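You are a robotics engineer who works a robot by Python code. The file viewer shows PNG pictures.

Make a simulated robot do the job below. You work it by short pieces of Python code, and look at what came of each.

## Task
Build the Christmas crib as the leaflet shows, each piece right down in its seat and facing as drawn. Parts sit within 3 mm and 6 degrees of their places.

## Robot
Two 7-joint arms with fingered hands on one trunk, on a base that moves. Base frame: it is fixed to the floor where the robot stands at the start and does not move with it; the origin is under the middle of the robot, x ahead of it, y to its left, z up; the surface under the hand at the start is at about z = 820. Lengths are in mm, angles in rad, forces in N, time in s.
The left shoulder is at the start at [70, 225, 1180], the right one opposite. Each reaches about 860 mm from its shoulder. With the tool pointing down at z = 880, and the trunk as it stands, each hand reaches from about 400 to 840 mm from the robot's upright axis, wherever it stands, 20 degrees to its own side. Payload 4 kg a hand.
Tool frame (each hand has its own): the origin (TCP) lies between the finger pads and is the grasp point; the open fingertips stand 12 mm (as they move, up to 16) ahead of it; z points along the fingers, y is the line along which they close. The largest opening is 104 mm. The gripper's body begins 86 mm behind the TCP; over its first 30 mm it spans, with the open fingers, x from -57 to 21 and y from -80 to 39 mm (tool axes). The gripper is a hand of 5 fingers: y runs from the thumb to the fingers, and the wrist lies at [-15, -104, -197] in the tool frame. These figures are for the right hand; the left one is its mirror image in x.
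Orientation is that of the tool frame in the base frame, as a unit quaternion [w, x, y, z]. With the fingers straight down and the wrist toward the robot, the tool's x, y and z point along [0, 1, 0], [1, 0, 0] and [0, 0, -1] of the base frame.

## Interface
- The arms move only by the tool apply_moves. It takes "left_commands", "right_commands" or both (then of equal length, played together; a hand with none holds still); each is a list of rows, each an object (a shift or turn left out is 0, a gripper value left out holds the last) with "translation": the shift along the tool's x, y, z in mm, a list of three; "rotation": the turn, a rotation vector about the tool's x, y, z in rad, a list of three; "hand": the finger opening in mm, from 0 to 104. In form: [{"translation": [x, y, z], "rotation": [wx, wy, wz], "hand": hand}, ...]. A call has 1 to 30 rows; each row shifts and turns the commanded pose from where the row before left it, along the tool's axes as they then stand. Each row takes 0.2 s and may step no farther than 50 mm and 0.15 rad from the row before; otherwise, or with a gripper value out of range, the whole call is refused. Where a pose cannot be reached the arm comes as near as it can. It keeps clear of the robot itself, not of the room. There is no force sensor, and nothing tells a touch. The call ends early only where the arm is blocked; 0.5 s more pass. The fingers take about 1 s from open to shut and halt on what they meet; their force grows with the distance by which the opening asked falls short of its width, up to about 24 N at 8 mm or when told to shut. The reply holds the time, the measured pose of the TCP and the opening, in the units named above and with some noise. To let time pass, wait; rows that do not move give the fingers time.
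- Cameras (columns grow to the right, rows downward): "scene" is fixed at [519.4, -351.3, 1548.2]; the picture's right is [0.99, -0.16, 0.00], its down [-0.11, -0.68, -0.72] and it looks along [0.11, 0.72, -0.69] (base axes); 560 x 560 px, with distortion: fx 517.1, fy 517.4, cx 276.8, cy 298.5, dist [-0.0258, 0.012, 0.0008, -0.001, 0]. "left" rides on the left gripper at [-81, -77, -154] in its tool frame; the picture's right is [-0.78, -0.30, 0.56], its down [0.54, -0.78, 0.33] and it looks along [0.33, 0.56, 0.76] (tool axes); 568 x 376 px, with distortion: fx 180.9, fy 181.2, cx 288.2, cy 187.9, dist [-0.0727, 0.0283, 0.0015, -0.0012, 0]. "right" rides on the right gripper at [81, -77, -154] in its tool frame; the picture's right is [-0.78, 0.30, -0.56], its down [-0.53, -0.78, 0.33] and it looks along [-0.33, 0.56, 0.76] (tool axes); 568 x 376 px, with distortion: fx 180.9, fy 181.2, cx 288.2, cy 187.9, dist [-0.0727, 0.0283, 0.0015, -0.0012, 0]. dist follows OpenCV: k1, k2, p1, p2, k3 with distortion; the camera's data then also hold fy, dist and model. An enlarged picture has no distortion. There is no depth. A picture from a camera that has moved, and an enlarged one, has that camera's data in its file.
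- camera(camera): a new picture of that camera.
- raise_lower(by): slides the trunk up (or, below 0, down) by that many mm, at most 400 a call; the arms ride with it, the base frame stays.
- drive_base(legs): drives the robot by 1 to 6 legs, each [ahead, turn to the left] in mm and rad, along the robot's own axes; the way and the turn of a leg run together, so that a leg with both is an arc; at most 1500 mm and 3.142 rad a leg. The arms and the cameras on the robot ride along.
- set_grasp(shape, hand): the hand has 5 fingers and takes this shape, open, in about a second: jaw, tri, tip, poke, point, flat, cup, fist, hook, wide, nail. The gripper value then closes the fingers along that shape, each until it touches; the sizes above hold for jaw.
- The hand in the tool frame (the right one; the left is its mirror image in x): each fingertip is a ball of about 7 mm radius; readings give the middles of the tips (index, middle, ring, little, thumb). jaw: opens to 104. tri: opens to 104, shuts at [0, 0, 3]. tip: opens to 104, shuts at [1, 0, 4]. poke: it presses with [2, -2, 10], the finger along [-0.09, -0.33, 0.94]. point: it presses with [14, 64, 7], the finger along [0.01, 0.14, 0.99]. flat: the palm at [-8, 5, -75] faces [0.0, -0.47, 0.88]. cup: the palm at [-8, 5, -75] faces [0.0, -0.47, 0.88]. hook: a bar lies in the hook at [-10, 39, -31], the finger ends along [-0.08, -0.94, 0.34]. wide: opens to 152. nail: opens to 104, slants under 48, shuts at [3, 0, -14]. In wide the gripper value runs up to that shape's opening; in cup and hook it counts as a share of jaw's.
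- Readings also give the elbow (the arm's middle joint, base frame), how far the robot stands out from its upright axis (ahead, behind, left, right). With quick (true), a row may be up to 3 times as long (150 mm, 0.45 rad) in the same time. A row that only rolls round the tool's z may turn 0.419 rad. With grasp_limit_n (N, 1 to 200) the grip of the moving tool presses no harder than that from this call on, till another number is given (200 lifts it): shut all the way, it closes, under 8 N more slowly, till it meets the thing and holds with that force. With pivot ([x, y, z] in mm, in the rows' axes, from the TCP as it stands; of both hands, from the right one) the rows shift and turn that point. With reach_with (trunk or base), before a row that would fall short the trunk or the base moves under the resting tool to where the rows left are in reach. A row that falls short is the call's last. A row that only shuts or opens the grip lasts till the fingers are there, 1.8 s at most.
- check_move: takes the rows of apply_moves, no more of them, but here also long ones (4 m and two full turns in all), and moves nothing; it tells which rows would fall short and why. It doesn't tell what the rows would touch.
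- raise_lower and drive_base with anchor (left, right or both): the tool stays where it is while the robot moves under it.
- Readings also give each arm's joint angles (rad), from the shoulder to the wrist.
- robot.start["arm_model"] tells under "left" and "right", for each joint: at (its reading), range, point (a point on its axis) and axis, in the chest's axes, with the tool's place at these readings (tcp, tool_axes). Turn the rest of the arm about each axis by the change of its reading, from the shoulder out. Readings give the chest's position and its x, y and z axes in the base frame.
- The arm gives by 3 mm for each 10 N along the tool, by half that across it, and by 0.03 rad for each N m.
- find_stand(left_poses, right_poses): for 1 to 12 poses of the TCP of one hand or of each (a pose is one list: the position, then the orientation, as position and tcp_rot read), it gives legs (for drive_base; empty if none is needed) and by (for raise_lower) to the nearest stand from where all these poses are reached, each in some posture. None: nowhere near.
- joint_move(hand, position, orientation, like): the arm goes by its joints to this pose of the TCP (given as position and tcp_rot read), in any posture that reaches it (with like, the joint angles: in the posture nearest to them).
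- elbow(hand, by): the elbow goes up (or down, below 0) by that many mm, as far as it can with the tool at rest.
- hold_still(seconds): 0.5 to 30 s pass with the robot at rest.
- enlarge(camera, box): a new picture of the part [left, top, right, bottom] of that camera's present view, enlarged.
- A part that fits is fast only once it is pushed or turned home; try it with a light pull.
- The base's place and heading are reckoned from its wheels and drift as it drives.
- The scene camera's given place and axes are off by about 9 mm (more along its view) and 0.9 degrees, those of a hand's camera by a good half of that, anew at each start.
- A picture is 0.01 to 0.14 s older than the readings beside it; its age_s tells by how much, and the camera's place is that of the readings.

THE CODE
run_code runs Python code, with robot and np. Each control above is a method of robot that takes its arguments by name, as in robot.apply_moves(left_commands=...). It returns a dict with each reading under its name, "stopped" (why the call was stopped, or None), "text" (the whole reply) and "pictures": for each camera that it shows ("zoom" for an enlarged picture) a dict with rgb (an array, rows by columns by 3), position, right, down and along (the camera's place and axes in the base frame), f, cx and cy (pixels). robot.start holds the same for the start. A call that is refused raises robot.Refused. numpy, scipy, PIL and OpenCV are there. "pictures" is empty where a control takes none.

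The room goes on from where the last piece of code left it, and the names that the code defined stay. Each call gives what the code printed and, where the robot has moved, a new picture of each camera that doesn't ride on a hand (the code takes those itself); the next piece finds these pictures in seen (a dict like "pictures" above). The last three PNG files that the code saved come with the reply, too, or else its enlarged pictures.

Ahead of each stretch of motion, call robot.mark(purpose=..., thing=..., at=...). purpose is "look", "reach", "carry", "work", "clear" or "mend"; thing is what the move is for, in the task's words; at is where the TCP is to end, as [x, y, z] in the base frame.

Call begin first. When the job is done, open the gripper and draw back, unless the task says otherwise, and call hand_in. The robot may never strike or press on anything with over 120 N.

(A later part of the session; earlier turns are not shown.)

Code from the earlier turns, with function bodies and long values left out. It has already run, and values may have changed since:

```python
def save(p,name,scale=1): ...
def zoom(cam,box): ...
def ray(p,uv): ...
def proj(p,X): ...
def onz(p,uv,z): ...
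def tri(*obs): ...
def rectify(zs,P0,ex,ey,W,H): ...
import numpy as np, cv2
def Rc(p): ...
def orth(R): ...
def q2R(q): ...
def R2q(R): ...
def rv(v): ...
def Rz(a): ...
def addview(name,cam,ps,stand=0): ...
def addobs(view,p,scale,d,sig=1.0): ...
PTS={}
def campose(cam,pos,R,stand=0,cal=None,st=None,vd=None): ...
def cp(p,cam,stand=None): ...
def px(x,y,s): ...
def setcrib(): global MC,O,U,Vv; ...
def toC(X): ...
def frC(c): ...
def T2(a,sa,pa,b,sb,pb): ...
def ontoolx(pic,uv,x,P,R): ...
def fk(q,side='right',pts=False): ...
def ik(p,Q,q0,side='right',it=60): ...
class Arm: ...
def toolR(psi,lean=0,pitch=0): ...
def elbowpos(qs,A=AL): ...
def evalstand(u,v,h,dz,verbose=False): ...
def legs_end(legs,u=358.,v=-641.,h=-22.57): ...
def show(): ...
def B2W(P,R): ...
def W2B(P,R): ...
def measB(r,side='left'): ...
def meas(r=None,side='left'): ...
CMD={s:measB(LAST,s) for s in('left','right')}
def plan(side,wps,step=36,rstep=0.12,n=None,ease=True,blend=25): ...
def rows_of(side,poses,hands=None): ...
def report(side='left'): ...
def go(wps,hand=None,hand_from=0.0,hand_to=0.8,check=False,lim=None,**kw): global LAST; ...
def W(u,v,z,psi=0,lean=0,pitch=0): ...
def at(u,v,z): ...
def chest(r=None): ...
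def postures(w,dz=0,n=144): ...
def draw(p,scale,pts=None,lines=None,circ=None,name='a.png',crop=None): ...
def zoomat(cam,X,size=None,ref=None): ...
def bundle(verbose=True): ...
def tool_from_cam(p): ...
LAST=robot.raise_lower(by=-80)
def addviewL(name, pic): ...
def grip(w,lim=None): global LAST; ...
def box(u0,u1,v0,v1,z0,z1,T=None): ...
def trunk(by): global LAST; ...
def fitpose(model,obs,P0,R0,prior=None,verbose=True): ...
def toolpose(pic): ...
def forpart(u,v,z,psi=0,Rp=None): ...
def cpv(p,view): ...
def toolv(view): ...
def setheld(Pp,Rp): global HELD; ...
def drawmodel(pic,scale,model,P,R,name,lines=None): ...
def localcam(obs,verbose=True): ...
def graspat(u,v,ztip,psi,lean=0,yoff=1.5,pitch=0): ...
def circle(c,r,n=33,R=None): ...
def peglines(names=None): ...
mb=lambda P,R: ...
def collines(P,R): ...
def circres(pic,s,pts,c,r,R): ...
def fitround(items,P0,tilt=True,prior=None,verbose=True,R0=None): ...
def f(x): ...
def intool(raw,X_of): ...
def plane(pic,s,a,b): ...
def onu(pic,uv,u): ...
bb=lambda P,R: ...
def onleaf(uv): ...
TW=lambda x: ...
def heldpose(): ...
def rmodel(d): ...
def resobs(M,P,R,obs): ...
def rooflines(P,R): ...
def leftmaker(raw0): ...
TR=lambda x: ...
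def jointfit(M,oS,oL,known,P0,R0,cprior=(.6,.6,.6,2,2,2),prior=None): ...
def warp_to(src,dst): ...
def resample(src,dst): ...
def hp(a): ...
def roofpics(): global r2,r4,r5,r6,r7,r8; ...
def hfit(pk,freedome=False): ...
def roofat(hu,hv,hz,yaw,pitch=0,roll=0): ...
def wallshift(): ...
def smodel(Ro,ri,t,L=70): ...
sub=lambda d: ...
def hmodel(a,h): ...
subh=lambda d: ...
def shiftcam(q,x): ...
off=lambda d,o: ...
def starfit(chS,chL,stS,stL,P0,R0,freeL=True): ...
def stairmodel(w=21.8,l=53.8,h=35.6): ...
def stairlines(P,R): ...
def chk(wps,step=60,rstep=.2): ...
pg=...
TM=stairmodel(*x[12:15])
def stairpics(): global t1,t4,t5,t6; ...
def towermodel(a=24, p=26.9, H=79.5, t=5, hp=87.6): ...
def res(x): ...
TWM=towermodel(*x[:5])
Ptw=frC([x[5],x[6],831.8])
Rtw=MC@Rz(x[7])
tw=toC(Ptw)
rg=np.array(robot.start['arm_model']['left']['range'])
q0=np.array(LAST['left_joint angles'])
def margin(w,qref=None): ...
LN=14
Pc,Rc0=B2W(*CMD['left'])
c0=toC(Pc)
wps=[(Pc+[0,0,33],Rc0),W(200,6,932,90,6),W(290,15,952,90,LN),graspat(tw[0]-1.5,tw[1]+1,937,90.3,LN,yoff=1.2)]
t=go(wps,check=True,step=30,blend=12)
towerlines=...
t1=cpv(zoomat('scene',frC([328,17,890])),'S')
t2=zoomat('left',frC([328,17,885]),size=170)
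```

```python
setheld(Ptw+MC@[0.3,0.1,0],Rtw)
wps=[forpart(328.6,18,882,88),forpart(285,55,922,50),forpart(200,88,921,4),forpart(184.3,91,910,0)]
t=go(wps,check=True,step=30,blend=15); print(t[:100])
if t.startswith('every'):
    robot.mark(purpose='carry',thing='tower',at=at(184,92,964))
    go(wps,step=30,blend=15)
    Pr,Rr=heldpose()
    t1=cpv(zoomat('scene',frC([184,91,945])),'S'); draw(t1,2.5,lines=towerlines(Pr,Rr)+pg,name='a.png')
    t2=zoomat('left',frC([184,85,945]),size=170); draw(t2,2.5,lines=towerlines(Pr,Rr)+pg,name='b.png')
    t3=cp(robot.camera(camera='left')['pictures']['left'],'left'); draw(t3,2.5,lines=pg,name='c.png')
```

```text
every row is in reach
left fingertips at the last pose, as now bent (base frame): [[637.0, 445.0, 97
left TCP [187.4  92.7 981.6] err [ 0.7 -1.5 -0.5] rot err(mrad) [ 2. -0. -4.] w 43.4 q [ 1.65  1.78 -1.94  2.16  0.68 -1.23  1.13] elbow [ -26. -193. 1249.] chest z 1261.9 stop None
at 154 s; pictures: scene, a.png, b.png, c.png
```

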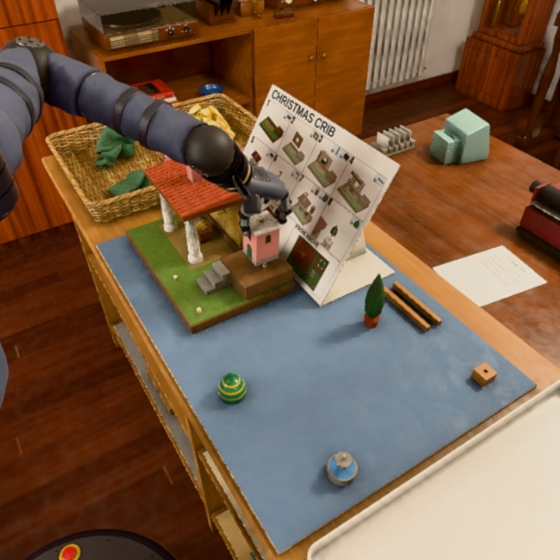

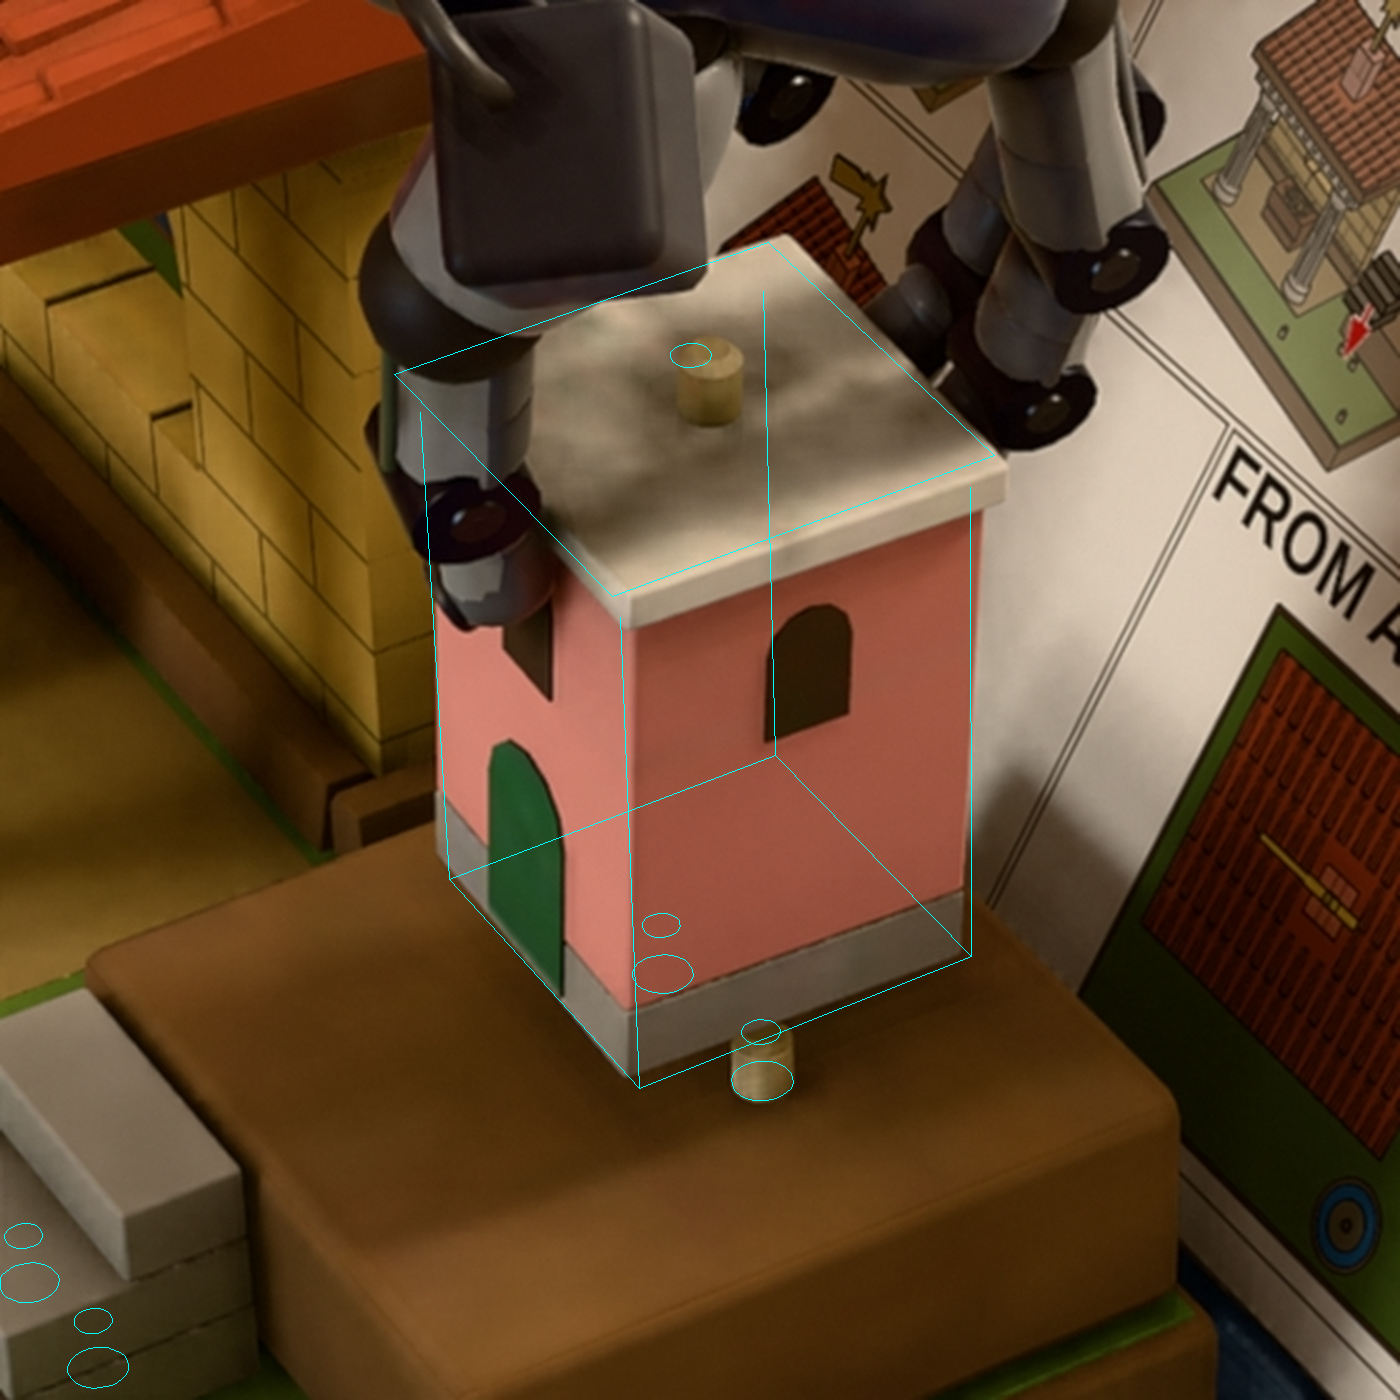

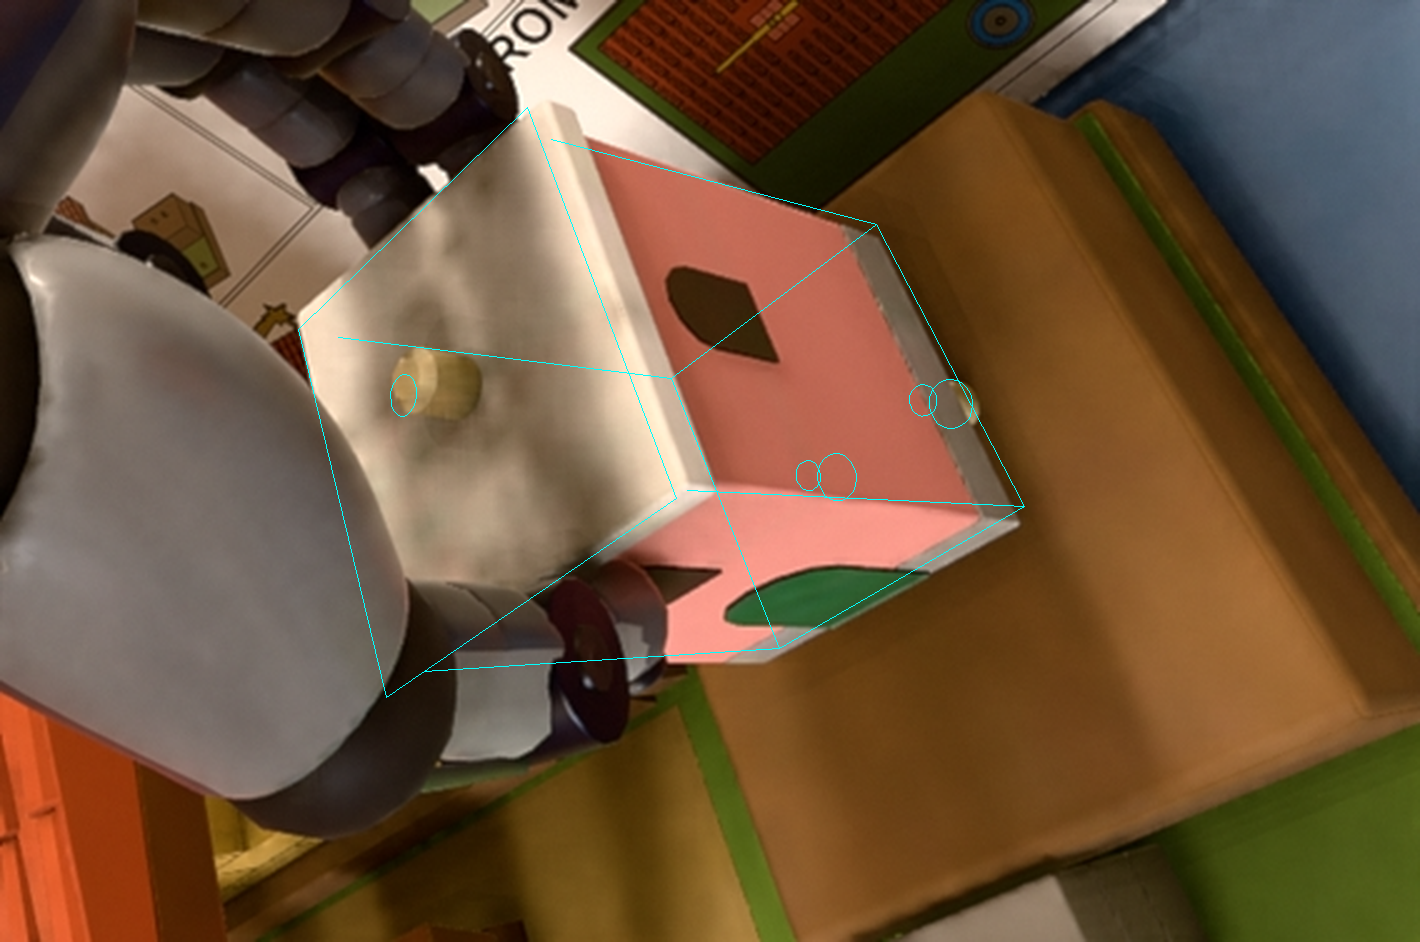

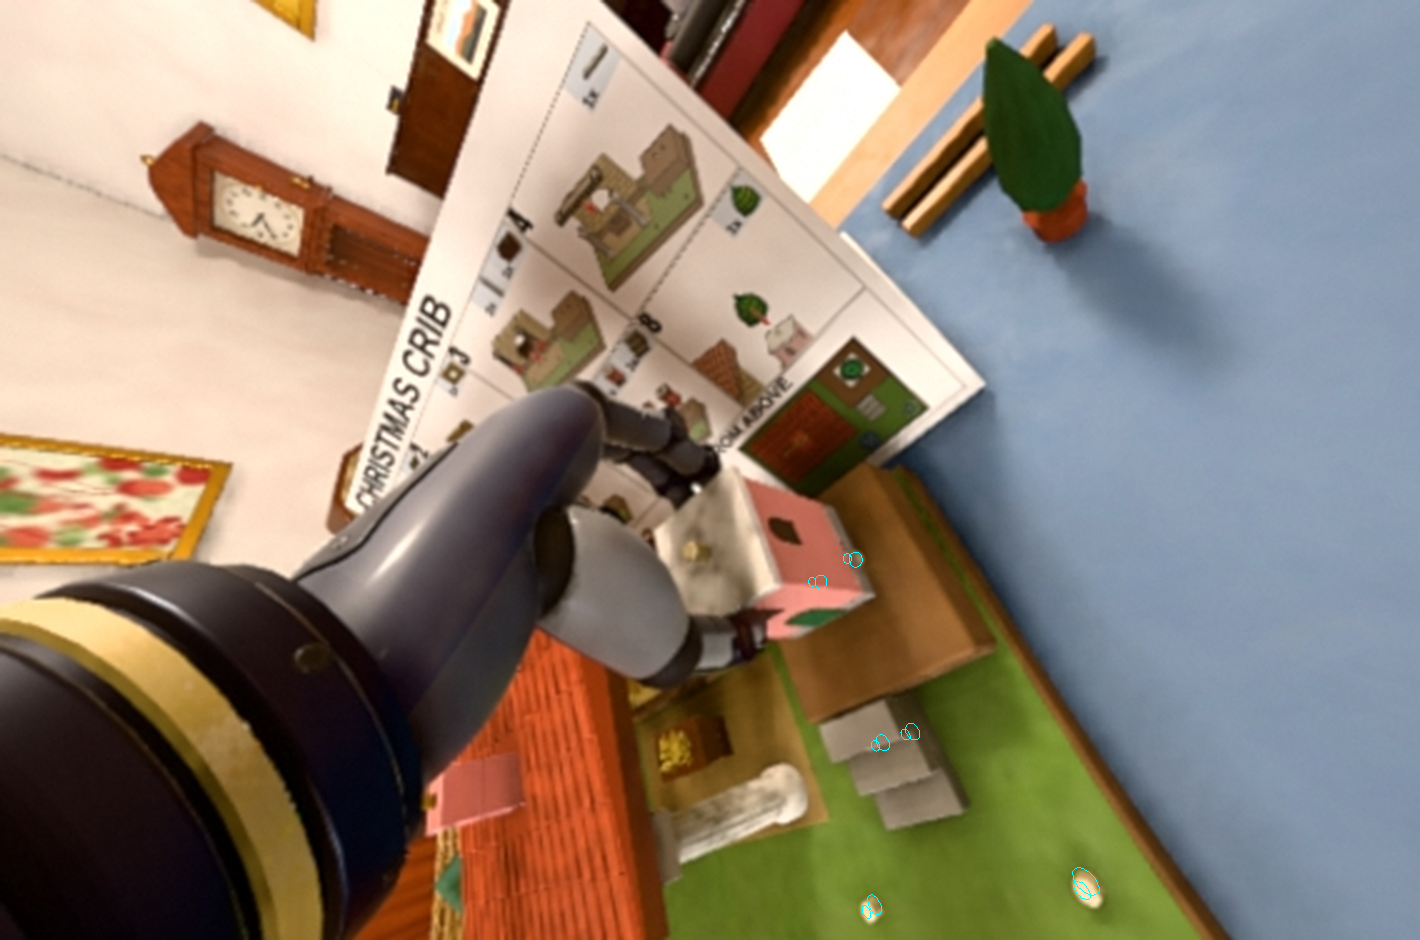

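```python
Pstair,Rstair=frC([154.9,-1.7,856.6]),MC
tS=cpv(zoomat('scene',frC([155,0,880])),'S'); draw(tS,4,lines=stairlines(Pstair,Rstair),name='a.png',crop=(600,600,1700,1650))
t4=zoomat('left',frC([135,-10,870]),size=100); draw(t4,2.5,lines=stairlines(Pstair,Rstair)+peglines(['pFou']),pts=[PTS['sandFR']],name='b.png')
t5=zoomat('left',frC([150,-60,864]),size=125); draw(t5,2.5,lines=peglines(['pFou','pTree']),pts=[PTS['sandFR']],name='c.png')
```

```text
at 154 s; pictures: a.png, b.png, c.png
```

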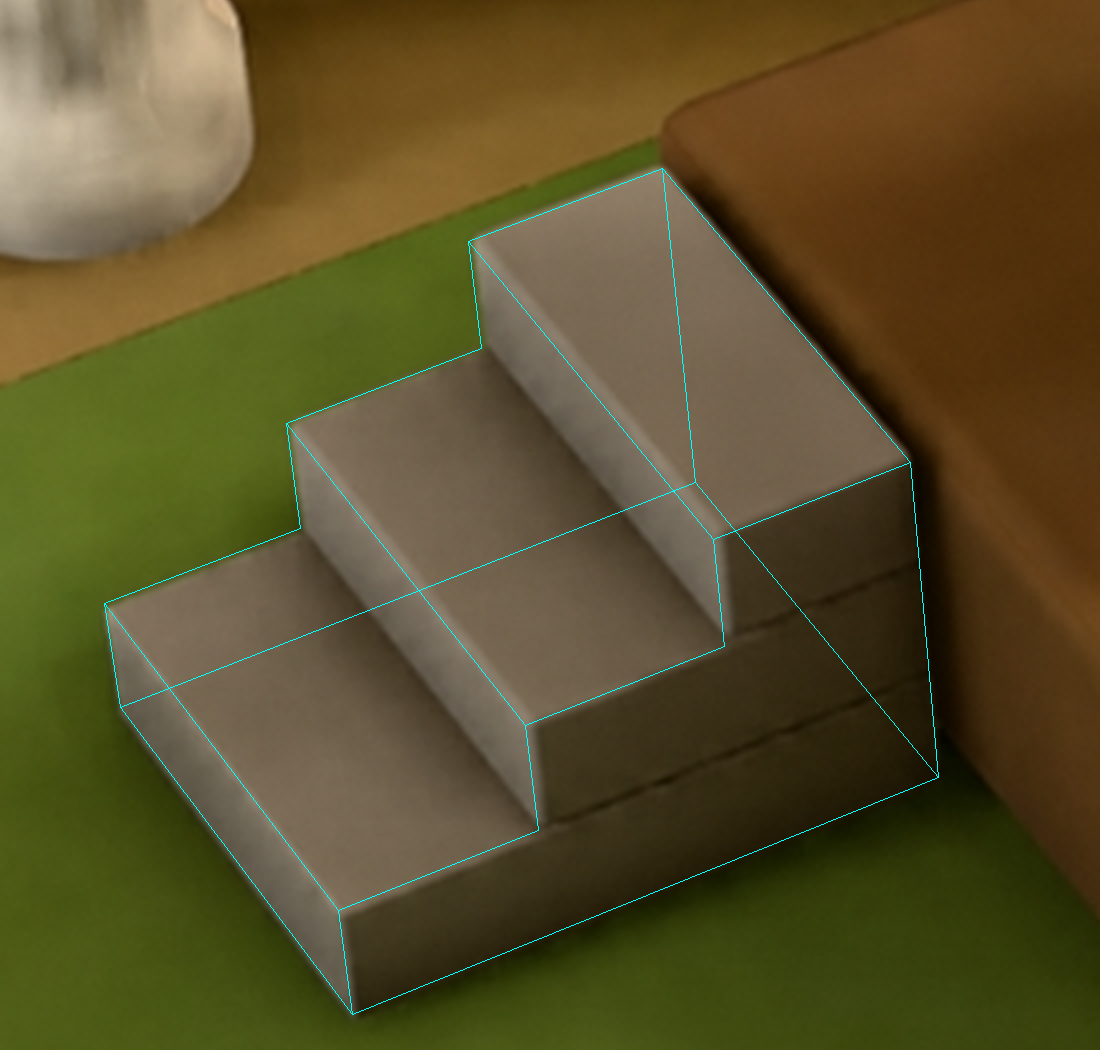

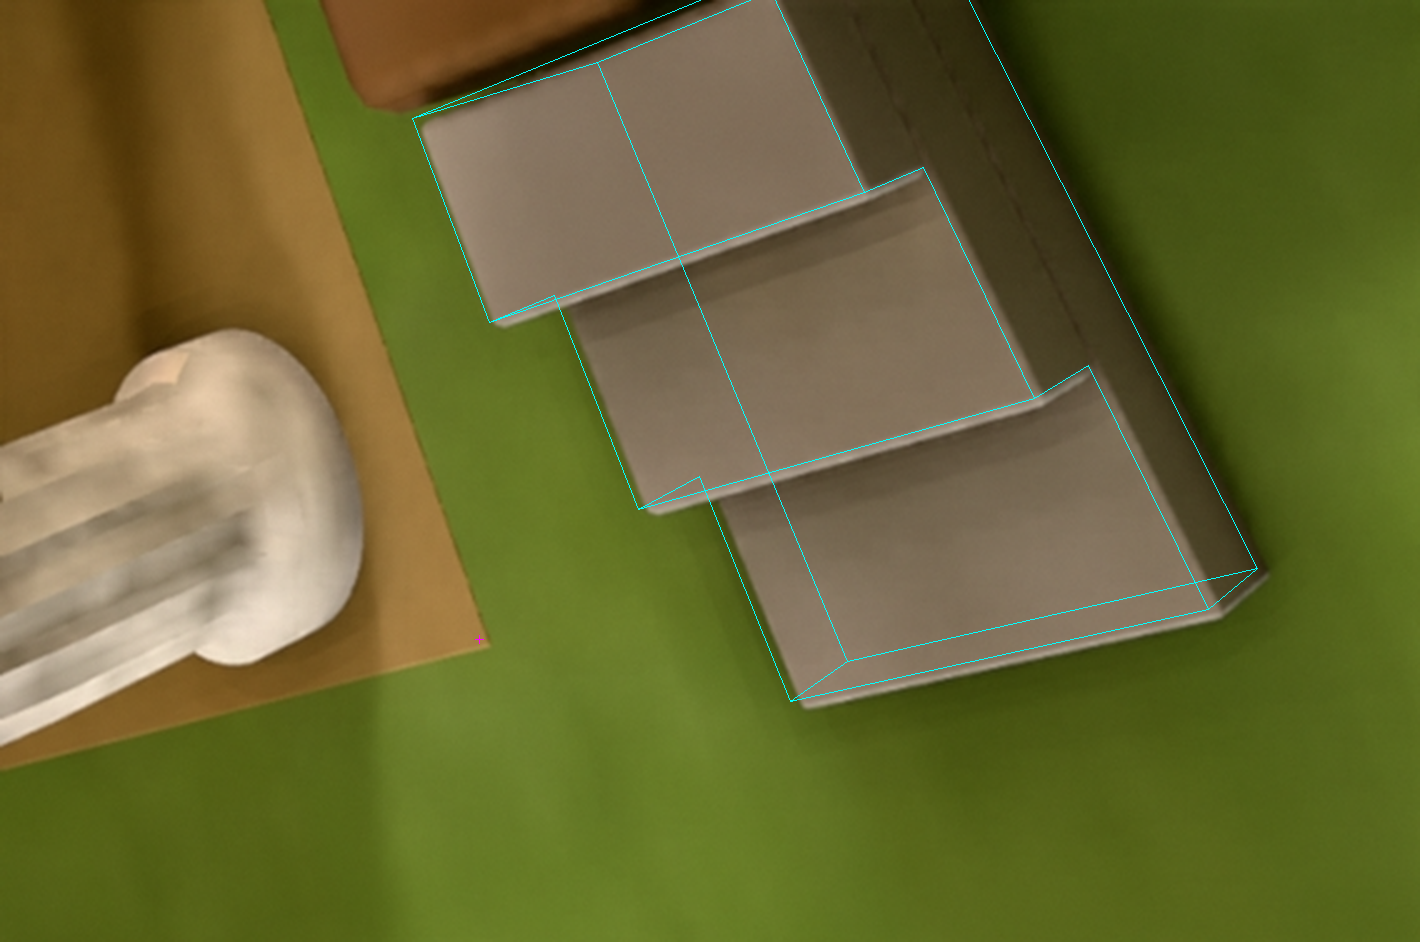

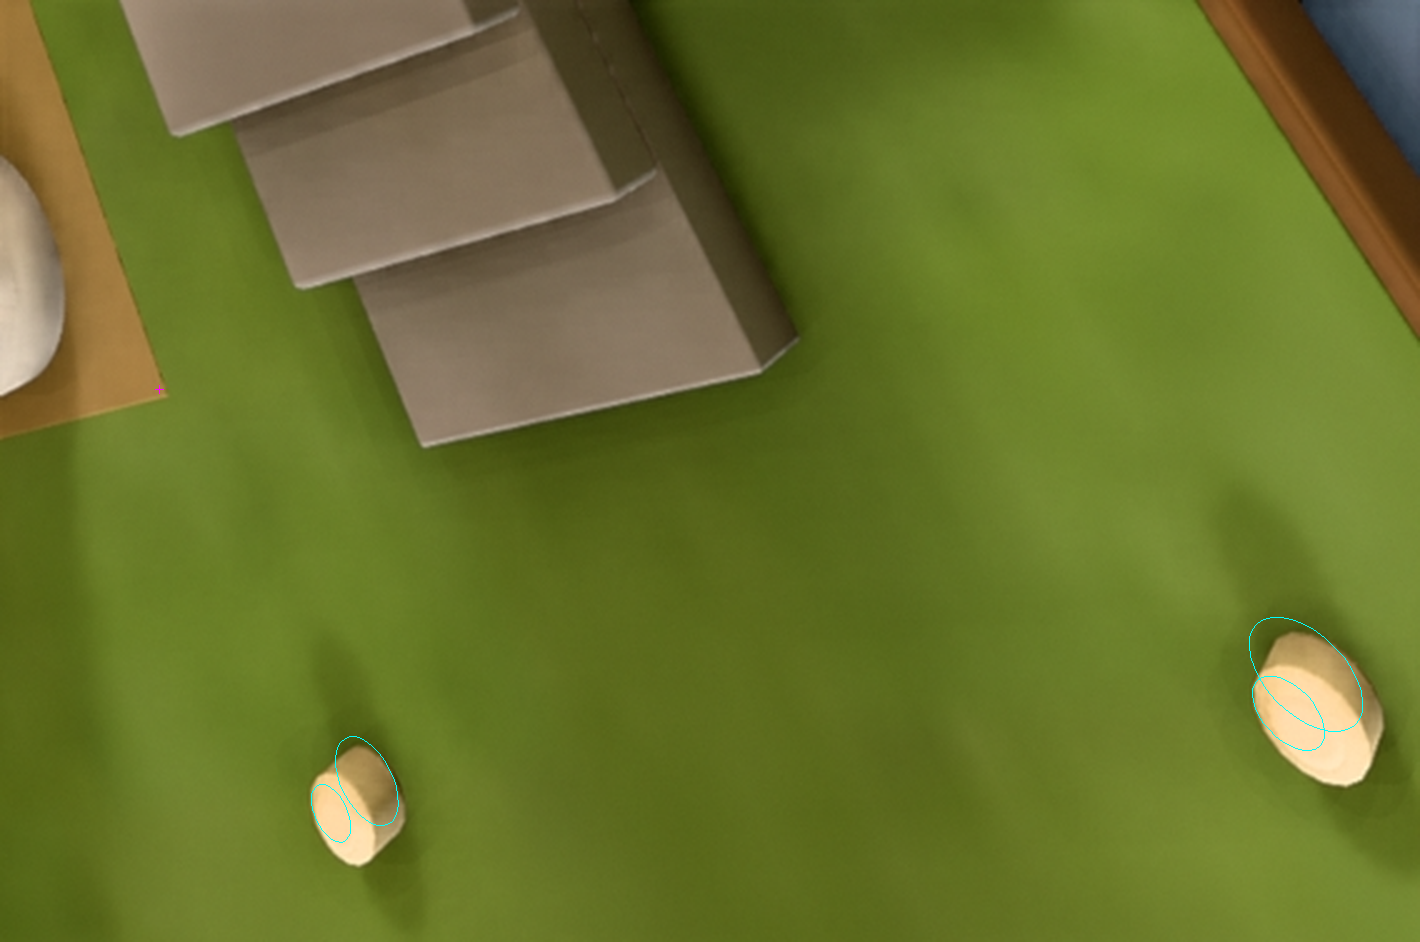

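```python
for k,v in TM.items(): PTS['S'+k]=Pstair+Rstair@np.array(v)
oS=[(t1,2.5,dict(tFR=(626,596),tBR=(1006,459),tBL=(787,233),uFR=(626,630),uBR=(1005,493),bFR=(627,1077),bBR=(962,950),bFL=(437,850),gFR=(627,1012),gBR=(963,888),gFL=(436,792),peg=(710,350)))]
oL=[(t2,2.5,dict(tBR=(545,98),tFR=(690,486),tBL=(296,315),uBR=(572,110),uFR=(716,489),gBR=(840,228),gFR=(980,514),bFR=(1019,521),bBR=(874,238),bFL=(769,663),gFL=(728,662),peg=(410,382)))]
known=[(t4,2.5,dict(Sb3L=(421,124),Sf3L=(497,328),Sf2L=(650,516),Sf1L=(802,710),Sf1R=(1220,617),Sf0R=(1269,575),Sf2R=(1043,405),Sf3R=(869,198),sandFR=(490,646))),(t5,2.5,dict(pFou=(336,822),pTree=(1306,731)))]
Pf,Rf,lc=jointfit(TWM,oS,oL,known,Pr,Rr)
Pf_,Rf_,lc_=jointfit(TWM,oS,oL,known,Pr,Rr,cprior=(1.5,1.5,1.5,5,5,5))
fitpose(TWM,oS,Pr,Rr); fitpose(TWM,[(lc(a),b,c) for a,b,c in oL],Pr,Rr)
print(np.round(toC(onz(t1,px(762,1033,2.5),900)),1))
```

```text
pose [182.2  90.5 911.8] [-1.09  2.8  -0.02] cam [-0.2  0.2 -0.2  1.7 -1.9  0.9]
[ 0.   0.   0.4  0.3 -0.5 -0.3 -0.  -0.2  0.3  0.1  0.  -0.3 -0.4 -0.2
  0.1  0.3  0.1  0.4 -0.1  0.2  0.1  0.1 -0.3  0.  -0.2 -0.  -0.2  0.
  0.2  0.4 -0.2 -0.3  0.1  0.1  0.2 -0.2  0.5  0.4 -0.1 -0.   0.2  0.1
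 -0.7 -0.3 -0.2 -0.1 -0.  -0.2  0.2  0.1  0.2  0.2 -0.2  0.1 -0.1 -0.
  0.1  0.2 -0.   0.3  0.3  0.2  0.6  0.2 -0.2  0.   0.3 -0.2 -0.5 -0.7]
pose [182.3  90.5 911.9] [-1.04  2.83 -0.01] cam [-0.4 -0.3 -0.3  3.4 -2.9  0.9]
[ 0.   0.   0.3  0.3 -0.6 -0.3 -0.  -0.1  0.2  0.1  0.  -0.3 -0.4 -0.2
  0.1  0.2  0.1  0.4 -0.1  0.2  0.1  0.1 -0.3  0.  -0.2 -0.  -0.2 -0.
  0.2  0.4 -0.2 -0.3  0.1  0.   0.2 -0.2  0.5  0.3 -0.1 -0.   0.2  0.1
 -0.7 -0.3 -0.2 -0.1 -0.  -0.2  0.2  0.1  0.2  0.1 -0.2  0.1 -0.1 -0.
  0.   0.2 -0.   0.3  0.2  0.2  0.6  0.2 -0.2  0.1  0.3 -0.2 -0.6 -0.6]
fit [182.2  90.6 911.8] rot deg [-1.06  2.78 -0.23] res mm [-0.1 -0.1  0.4  0.3 -0.4 -0.3 -0.1 -0.2  0.3  0.1  0.  -0.4 -0.3 -0.2
  0.2  0.1  0.1  0.3 -0.1  0.2  0.2  0.  -0.2 -0. ]
fit [182.1  90.5 911.5] rot deg [-1.12  2.79  0.16] res mm [-0.2  0.1 -0.1 -0.1  0.3  0.6 -0.2 -0.2  0.2 -0.   0.1 -0.2  0.5  0.3
 -0.1 -0.1  0.1  0.1 -0.6 -0.2 -0.1 -0.   0.1 -0.2]
[197.5  90.9 900. ]
at 154 s; pictures: none, as the robot has not moved
```

```python
setheld(Pf,Rf)
go([forpart(184.3,91,903.6,0)],n=3,ease=False)
Pr,Rr=heldpose()
t1=cpv(zoomat('scene',frC([184,91,940])),'S'); draw(t1,2.5,lines=towerlines(Pr,Rr),name='a.png')
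t2=zoomat('left',frC([184,85,940]),size=170); draw(t2,2.5,lines=towerlines(Pr,Rr),name='b.png')
t4=zoomat('left',frC([135,-5,870]),size=110); draw(t4,2.5,lines=stairlines(Pstair,Rstair)+peglines(['pFou']),pts=[PTS['sandFR']],name='c.png')
```

```text
left TCP [187.7  91.2 973.8] err [ 2.3 -2.2 -0.3] rot err(mrad) [-0. -1. -2.] w 43.4 q [ 1.64  1.81 -1.96  2.16  0.66 -1.16  1.16] elbow [ -32. -202. 1249.] chest z 1261.8 stop None
at 155 s; pictures: scene, a.png, b.png, c.png
```

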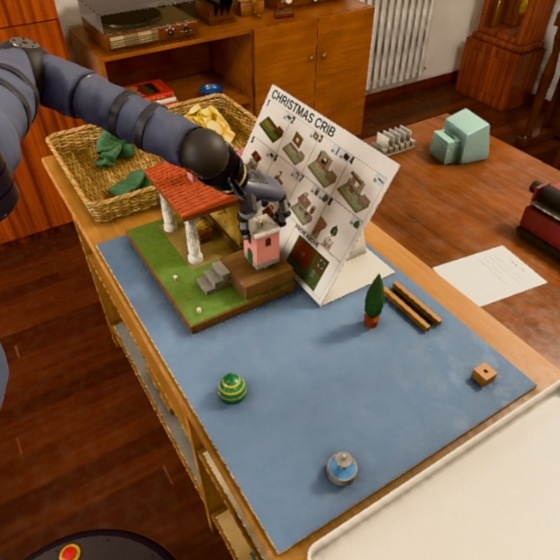

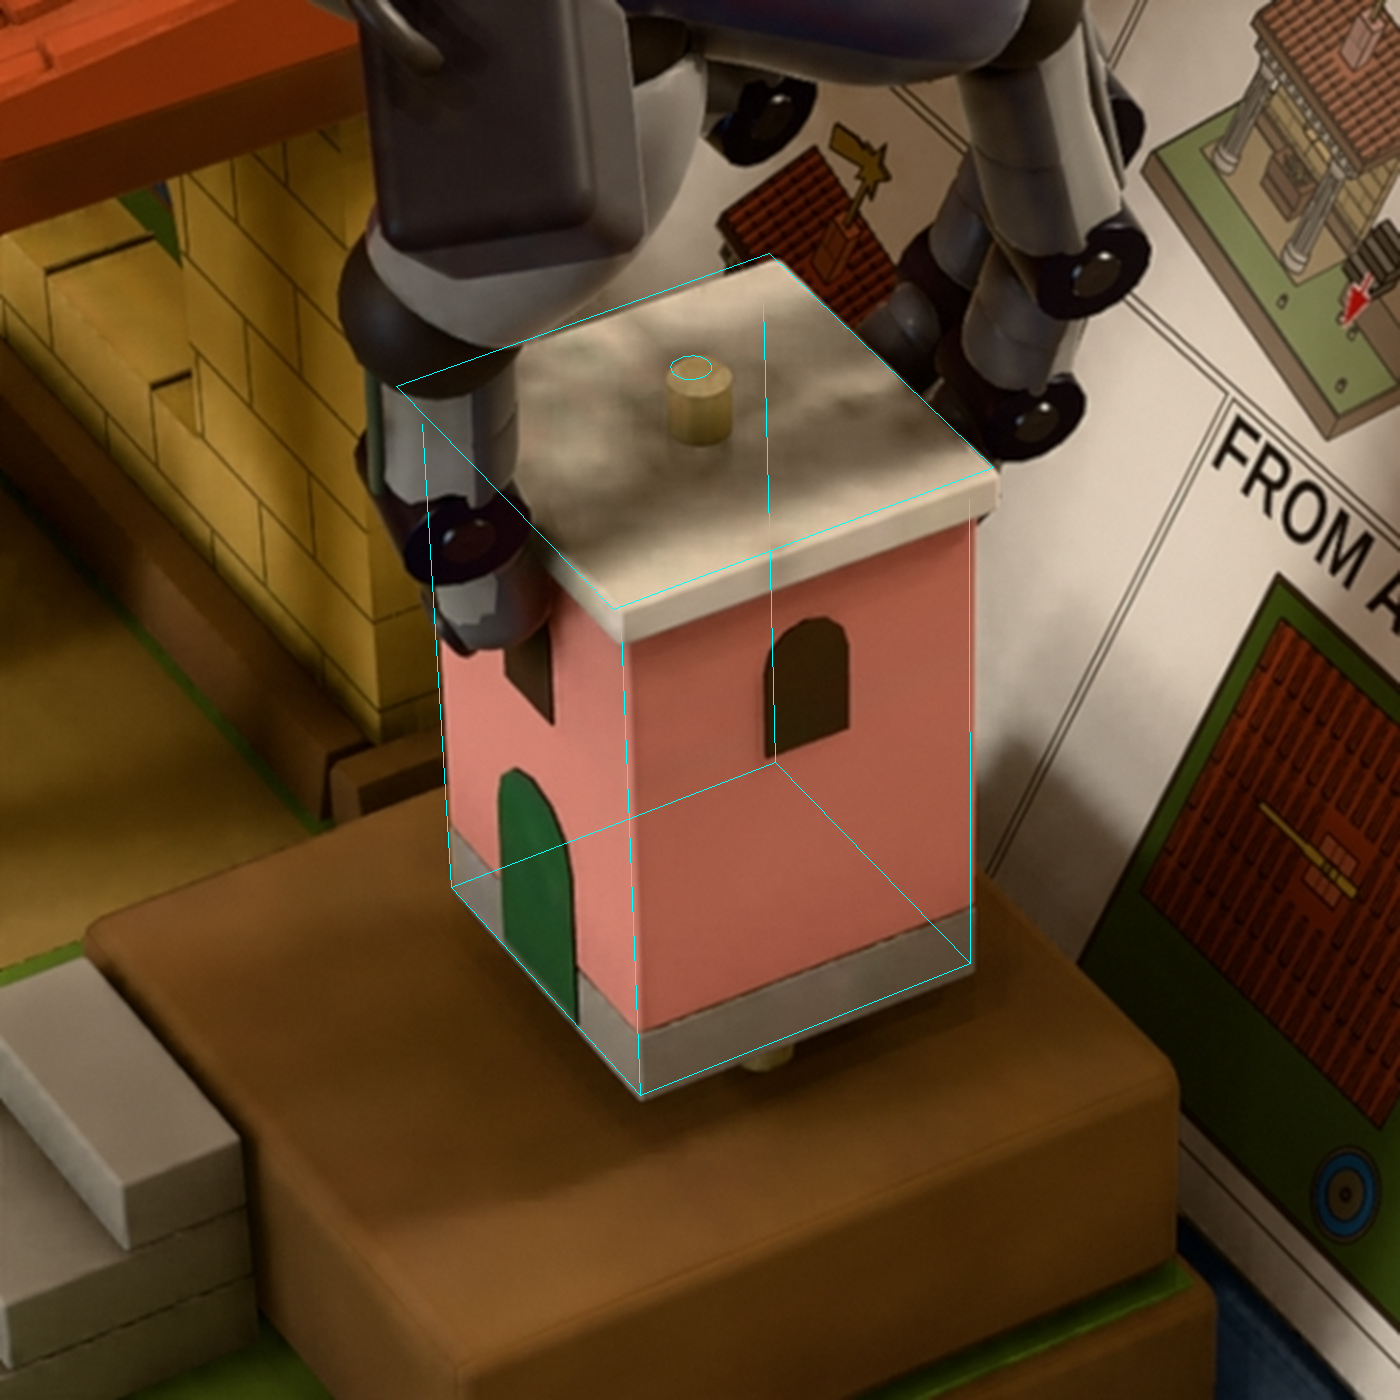

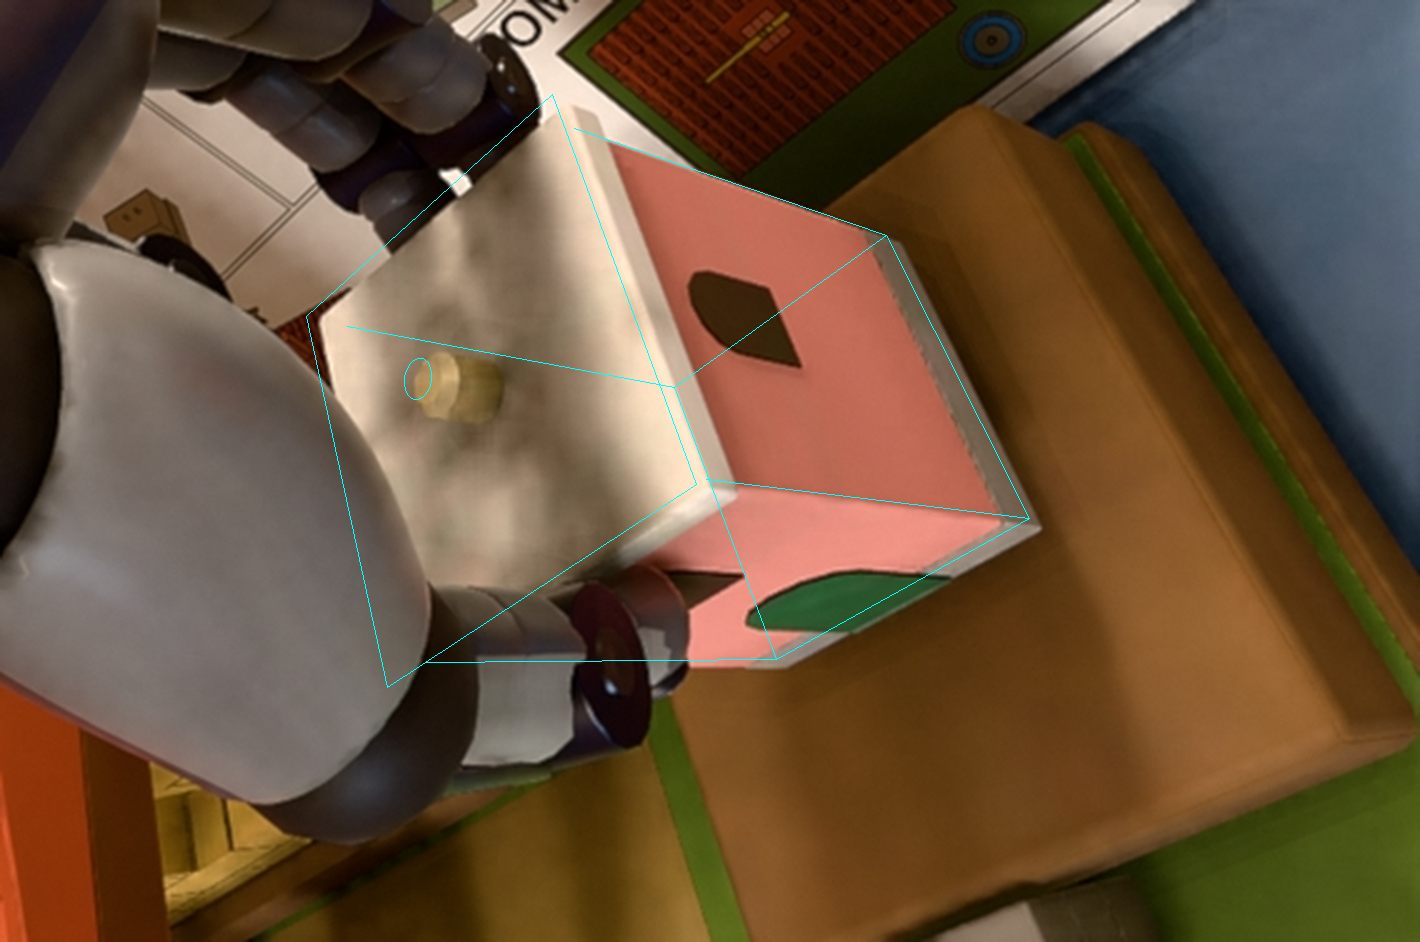

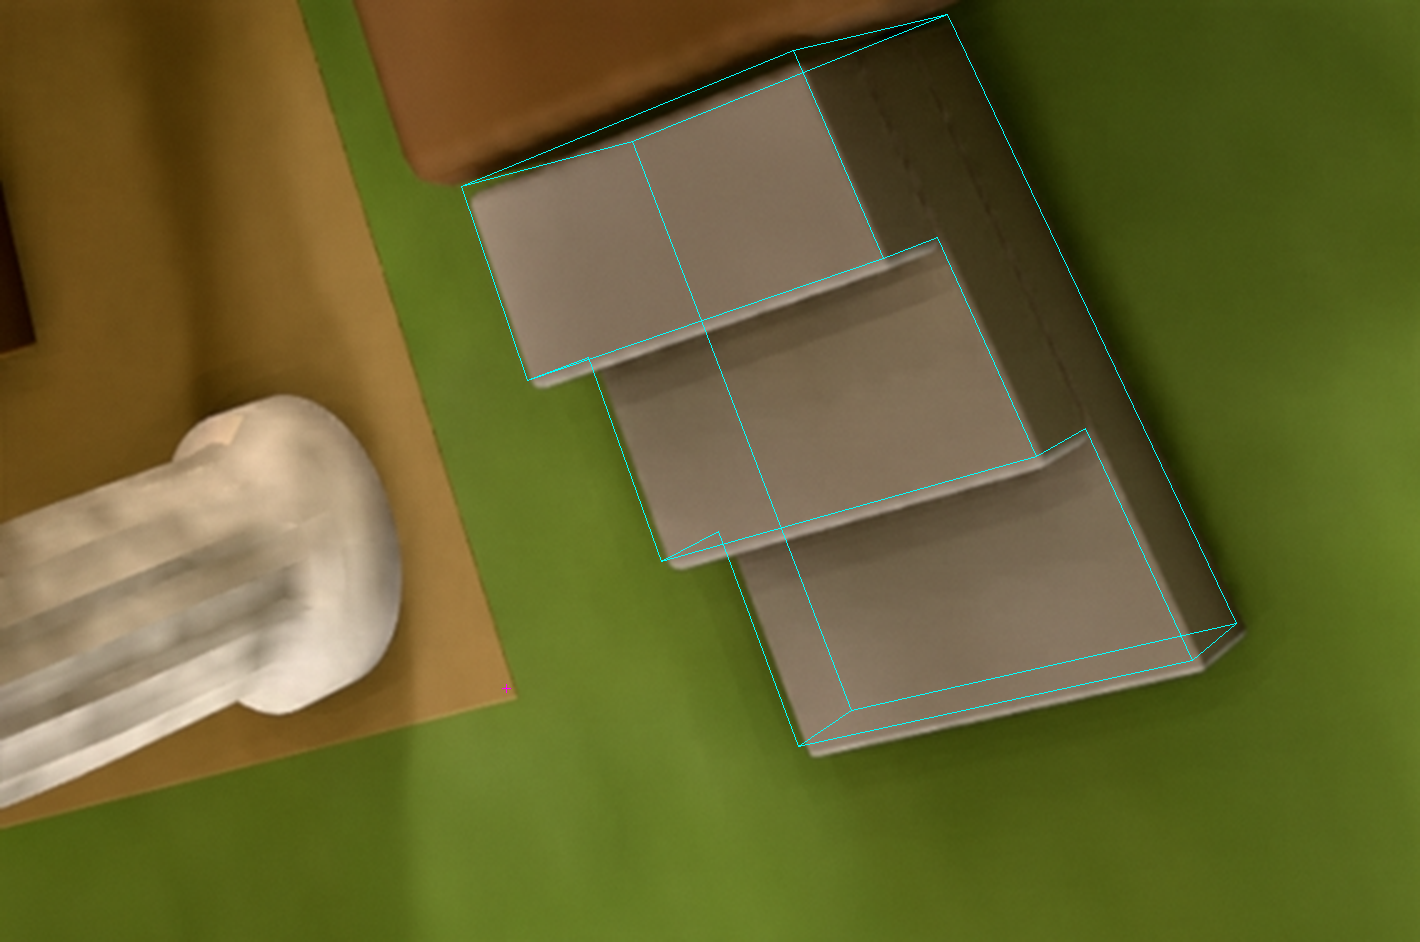

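```python
t2o=lc(oL[0][0]); t1o=oS[0][0]
for k,a,b in (('lfBL',(1279,603),(570,49)),('lfFou',(1346,1226),(1001,21))):
    X,e=T2(t1o,2.5,a,t2o,2.5,b); print(k,X,e); o_,d_=ray(t2o,px(*b,2.5)); PTS[k]=o_+d_*((frC(X)-o_)@d_)/(d_@d_)
oS=[(t1,2.5,dict(tFR=(621,612),tBR=(1000,471),tBL=(776,254),uFR=(622,645),uBR=(1000,505),bFR=(641,1102),bBR=(975,969),bFL=(451,890),gFR=(640,1036),gBR=(975,907),gFL=(449,829),peg=(698,370)))]
oL=[(t2,2.5,dict(tBR=(566,102),tFR=(711,490),tBL=(317,319),uBR=(594,113),uFR=(738,494),gBR=(865,233),gFR=(1002,519),bFR=(1042,527),bBR=(900,243),bFL=(791,668),gFL=(749,666),peg=(431,386)))]
known=[(t4,2.5,dict(Sb3L=(469,196),Sf3L=(535,389),Sf2L=(673,570),Sf1L=(811,758),Sf1R=(1203,671),Sf0R=(1245,633),Sf2R=(1042,467),Sf3R=(887,268),sandFR=(516,698)))]
Pf,Rf,lc=jointfit(TWM,oS,oL,known,Pr,Rr)
Pf_,Rf_,lc_=jointfit(TWM,oS,oL,known+[(t2,2.5,dict(lfBL=(558,54),lfFou=(992,41)))],Pr,Rr,cprior=(1.,1.,1.,4,4,4))
_=fitpose(TWM,oS,Pr,Rr)
```

```text
lfBL [162.6 194.1 905.9] [0.0, 0.0]
lfFou [226.2 164.7 853.9] [0.23, 0.23]
pose [185.6  90.5 904.1] [-0.38  0.05  0.01] cam [ 0.3 -0.1  0.3  2.6 -0.5 -1.3]
[-0.2 -0.2  0.1  0.  -0.1  0.4 -0.2 -0.1  0.  -0.1  0.2 -0.4 -0.2 -0.
  0.3 -0.   0.1  0.3 -0.2  0.2  0.1  0.1  0.  -0.   0.  -0.1 -0.1 -0.
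  0.3  0.4 -0.2 -0.3  0.1 -0.1 -0.1 -0.3  0.7  0.4 -0.1 -0.1 -0.3  0.1
 -0.6 -0.2  0.   0.2  0.1 -0.3  0.2  0.1  0.2  0.2 -0.2  0.1 -0.3 -0.2
 -0.2 -0.1 -0.1  0.   0.2  0.   0.5  0.1 -0.  -0.1]
pose [185.6  90.6 904. ] [-0.37  0.09  0.04] cam [ 0.5 -0.3  0.1  3.8 -0.4 -0.3]
[-0.2 -0.1  0.   0.1 -0.1  0.4 -0.2 -0.1  0.  -0.1  0.2 -0.4 -0.3 -0.
  0.2 -0.1  0.1  0.3 -0.2  0.2  0.1  0.1  0.   0.  -0.  -0.1 -0.1 -0.
  0.3  0.4 -0.2 -0.3  0.1 -0.1 -0.1 -0.3  0.7  0.4 -0.1 -0.1 -0.2  0.
 -0.6 -0.2  0.   0.2  0.  -0.3  0.2  0.1  0.2  0.1 -0.2  0.1 -0.3 -0.2
 -0.2 -0.  -0.1  0.1  0.2  0.1  0.5  0.2  0.  -0.2  0.   0.2 -0.1  0. ]
fit [187.4  89.5 905.8] rot deg [-0.29  0.28  0.11] res mm [-0.1 -0.   0.2  0.  -0.1  0.1 -0.1 -0.   0.2 -0.1  0.2 -0.3 -0.2 -0.1
  0.1 -0.1  0.1  0.4 -0.1  0.2 -0.  -0.   0.  -0.1]
at 155 s; pictures: none, as the robot has not moved
```

```python
setheld(Pf,Rf)
go([forpart(184.45,90.95,902.7,0),forpart(184.45,90.95,897.3,0)],n=4,blend=0.5,ease=False)
Pr,Rr=heldpose(); t1=cpv(zoomat('scene',frC([184,91,940])),'S'); draw(t1,2.5,lines=towerlines(Pr,Rr),name='a.png',crop=(300,150,1150,1250)); print(LAST['left_fingertips'])
```

```text
left TCP [184.8  92.7 964.9] err [ 0.7 -0.6 -2.4] rot err(mrad) [-0. -3. -1.] w 43.4 q [ 1.63  1.81 -1.98  2.15  0.63 -1.13  1.19] elbow [ -32. -202. 1249.] chest z 1261.8 stop None
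[[-9.3, 28.1, 3.8], [7.8, 29.1, 3.8], [25.0, -5.6, -65.2], [37.1, -6.1, -70.4], [0.1, -30.4, 2.7]]
at 156 s; pictures: scene, a.png
```

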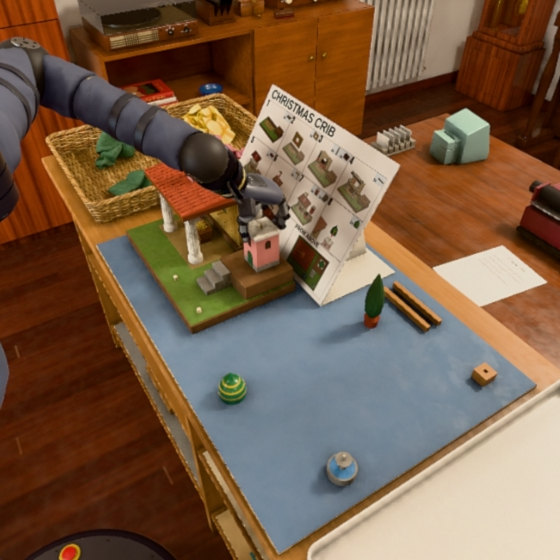

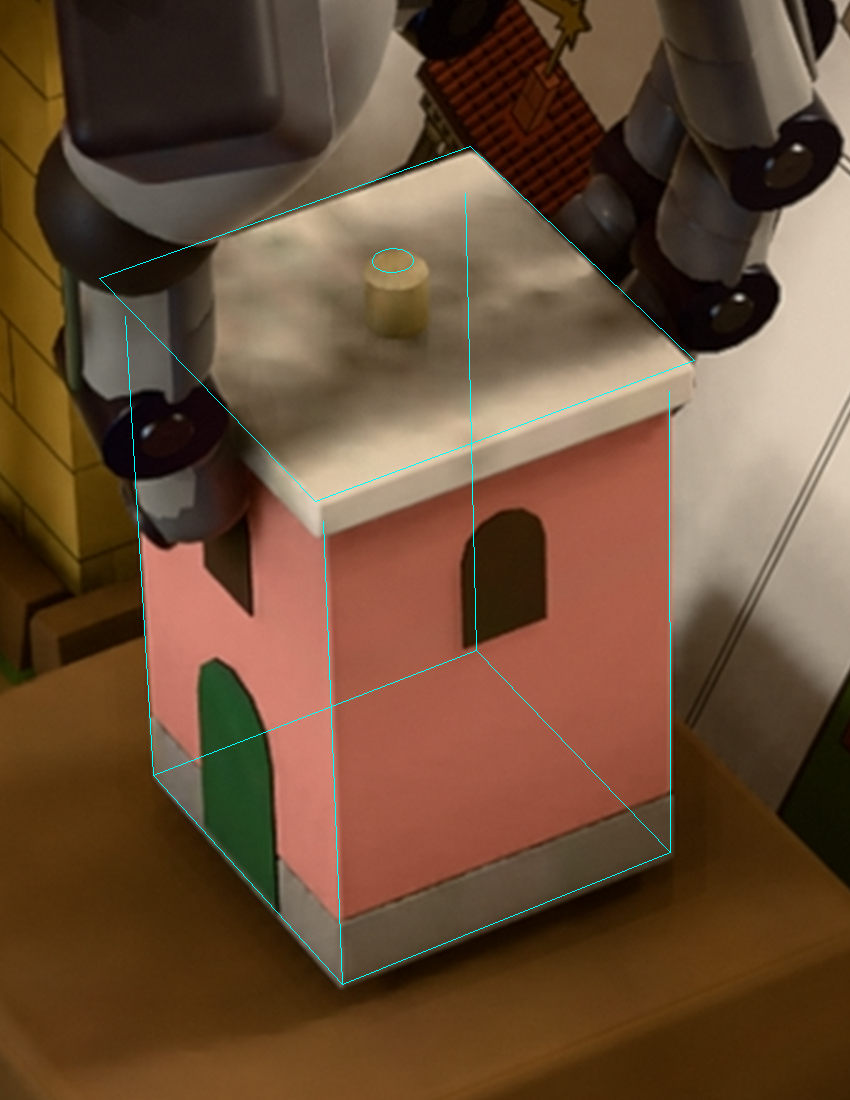

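```python
robot.mark(purpose='work',thing='tower',at=at(185,93,961))
go([forpart(184.45,90.95,890.0,0)],n=3,ease=False)
Pr,Rr=frC([184.4,91,891.7]),MC; t1=cpv(zoomat('scene',frC([184,91,940])),'S'); draw(t1,2.5,lines=towerlines(Pr,Rr),name='a.png',crop=(300,150,1150,1250)); print(LAST['left_fingertips'])
zd=cpv(zoomat('scene',frC([388.4,-87.2,855]),size=70),'S'); save(zd,'b.png',2.5)
zd2=zoomat('left',frC([262,209,935]),size=70); save(zd2,'c.png',2.5)
```

```text
left TCP [185.2  92.2 960.6] err [ 1.1 -1.1  0.6] rot err(mrad) [ 4. -5. -1.] w 43.5 q [ 1.62  1.8  -1.99  2.15  0.62 -1.12  1.21] elbow [ -29. -195. 1252.] chest z 1262.8 stop None
[[-9.3, 28.1, 3.8], [7.6, 28.2, 3.4], [25.0, -5.6, -65.2], [37.1, -6.1, -70.4], [0.1, -30.4, 2.7]]
at 157 s; pictures: scene, a.png, b.png, c.png
```

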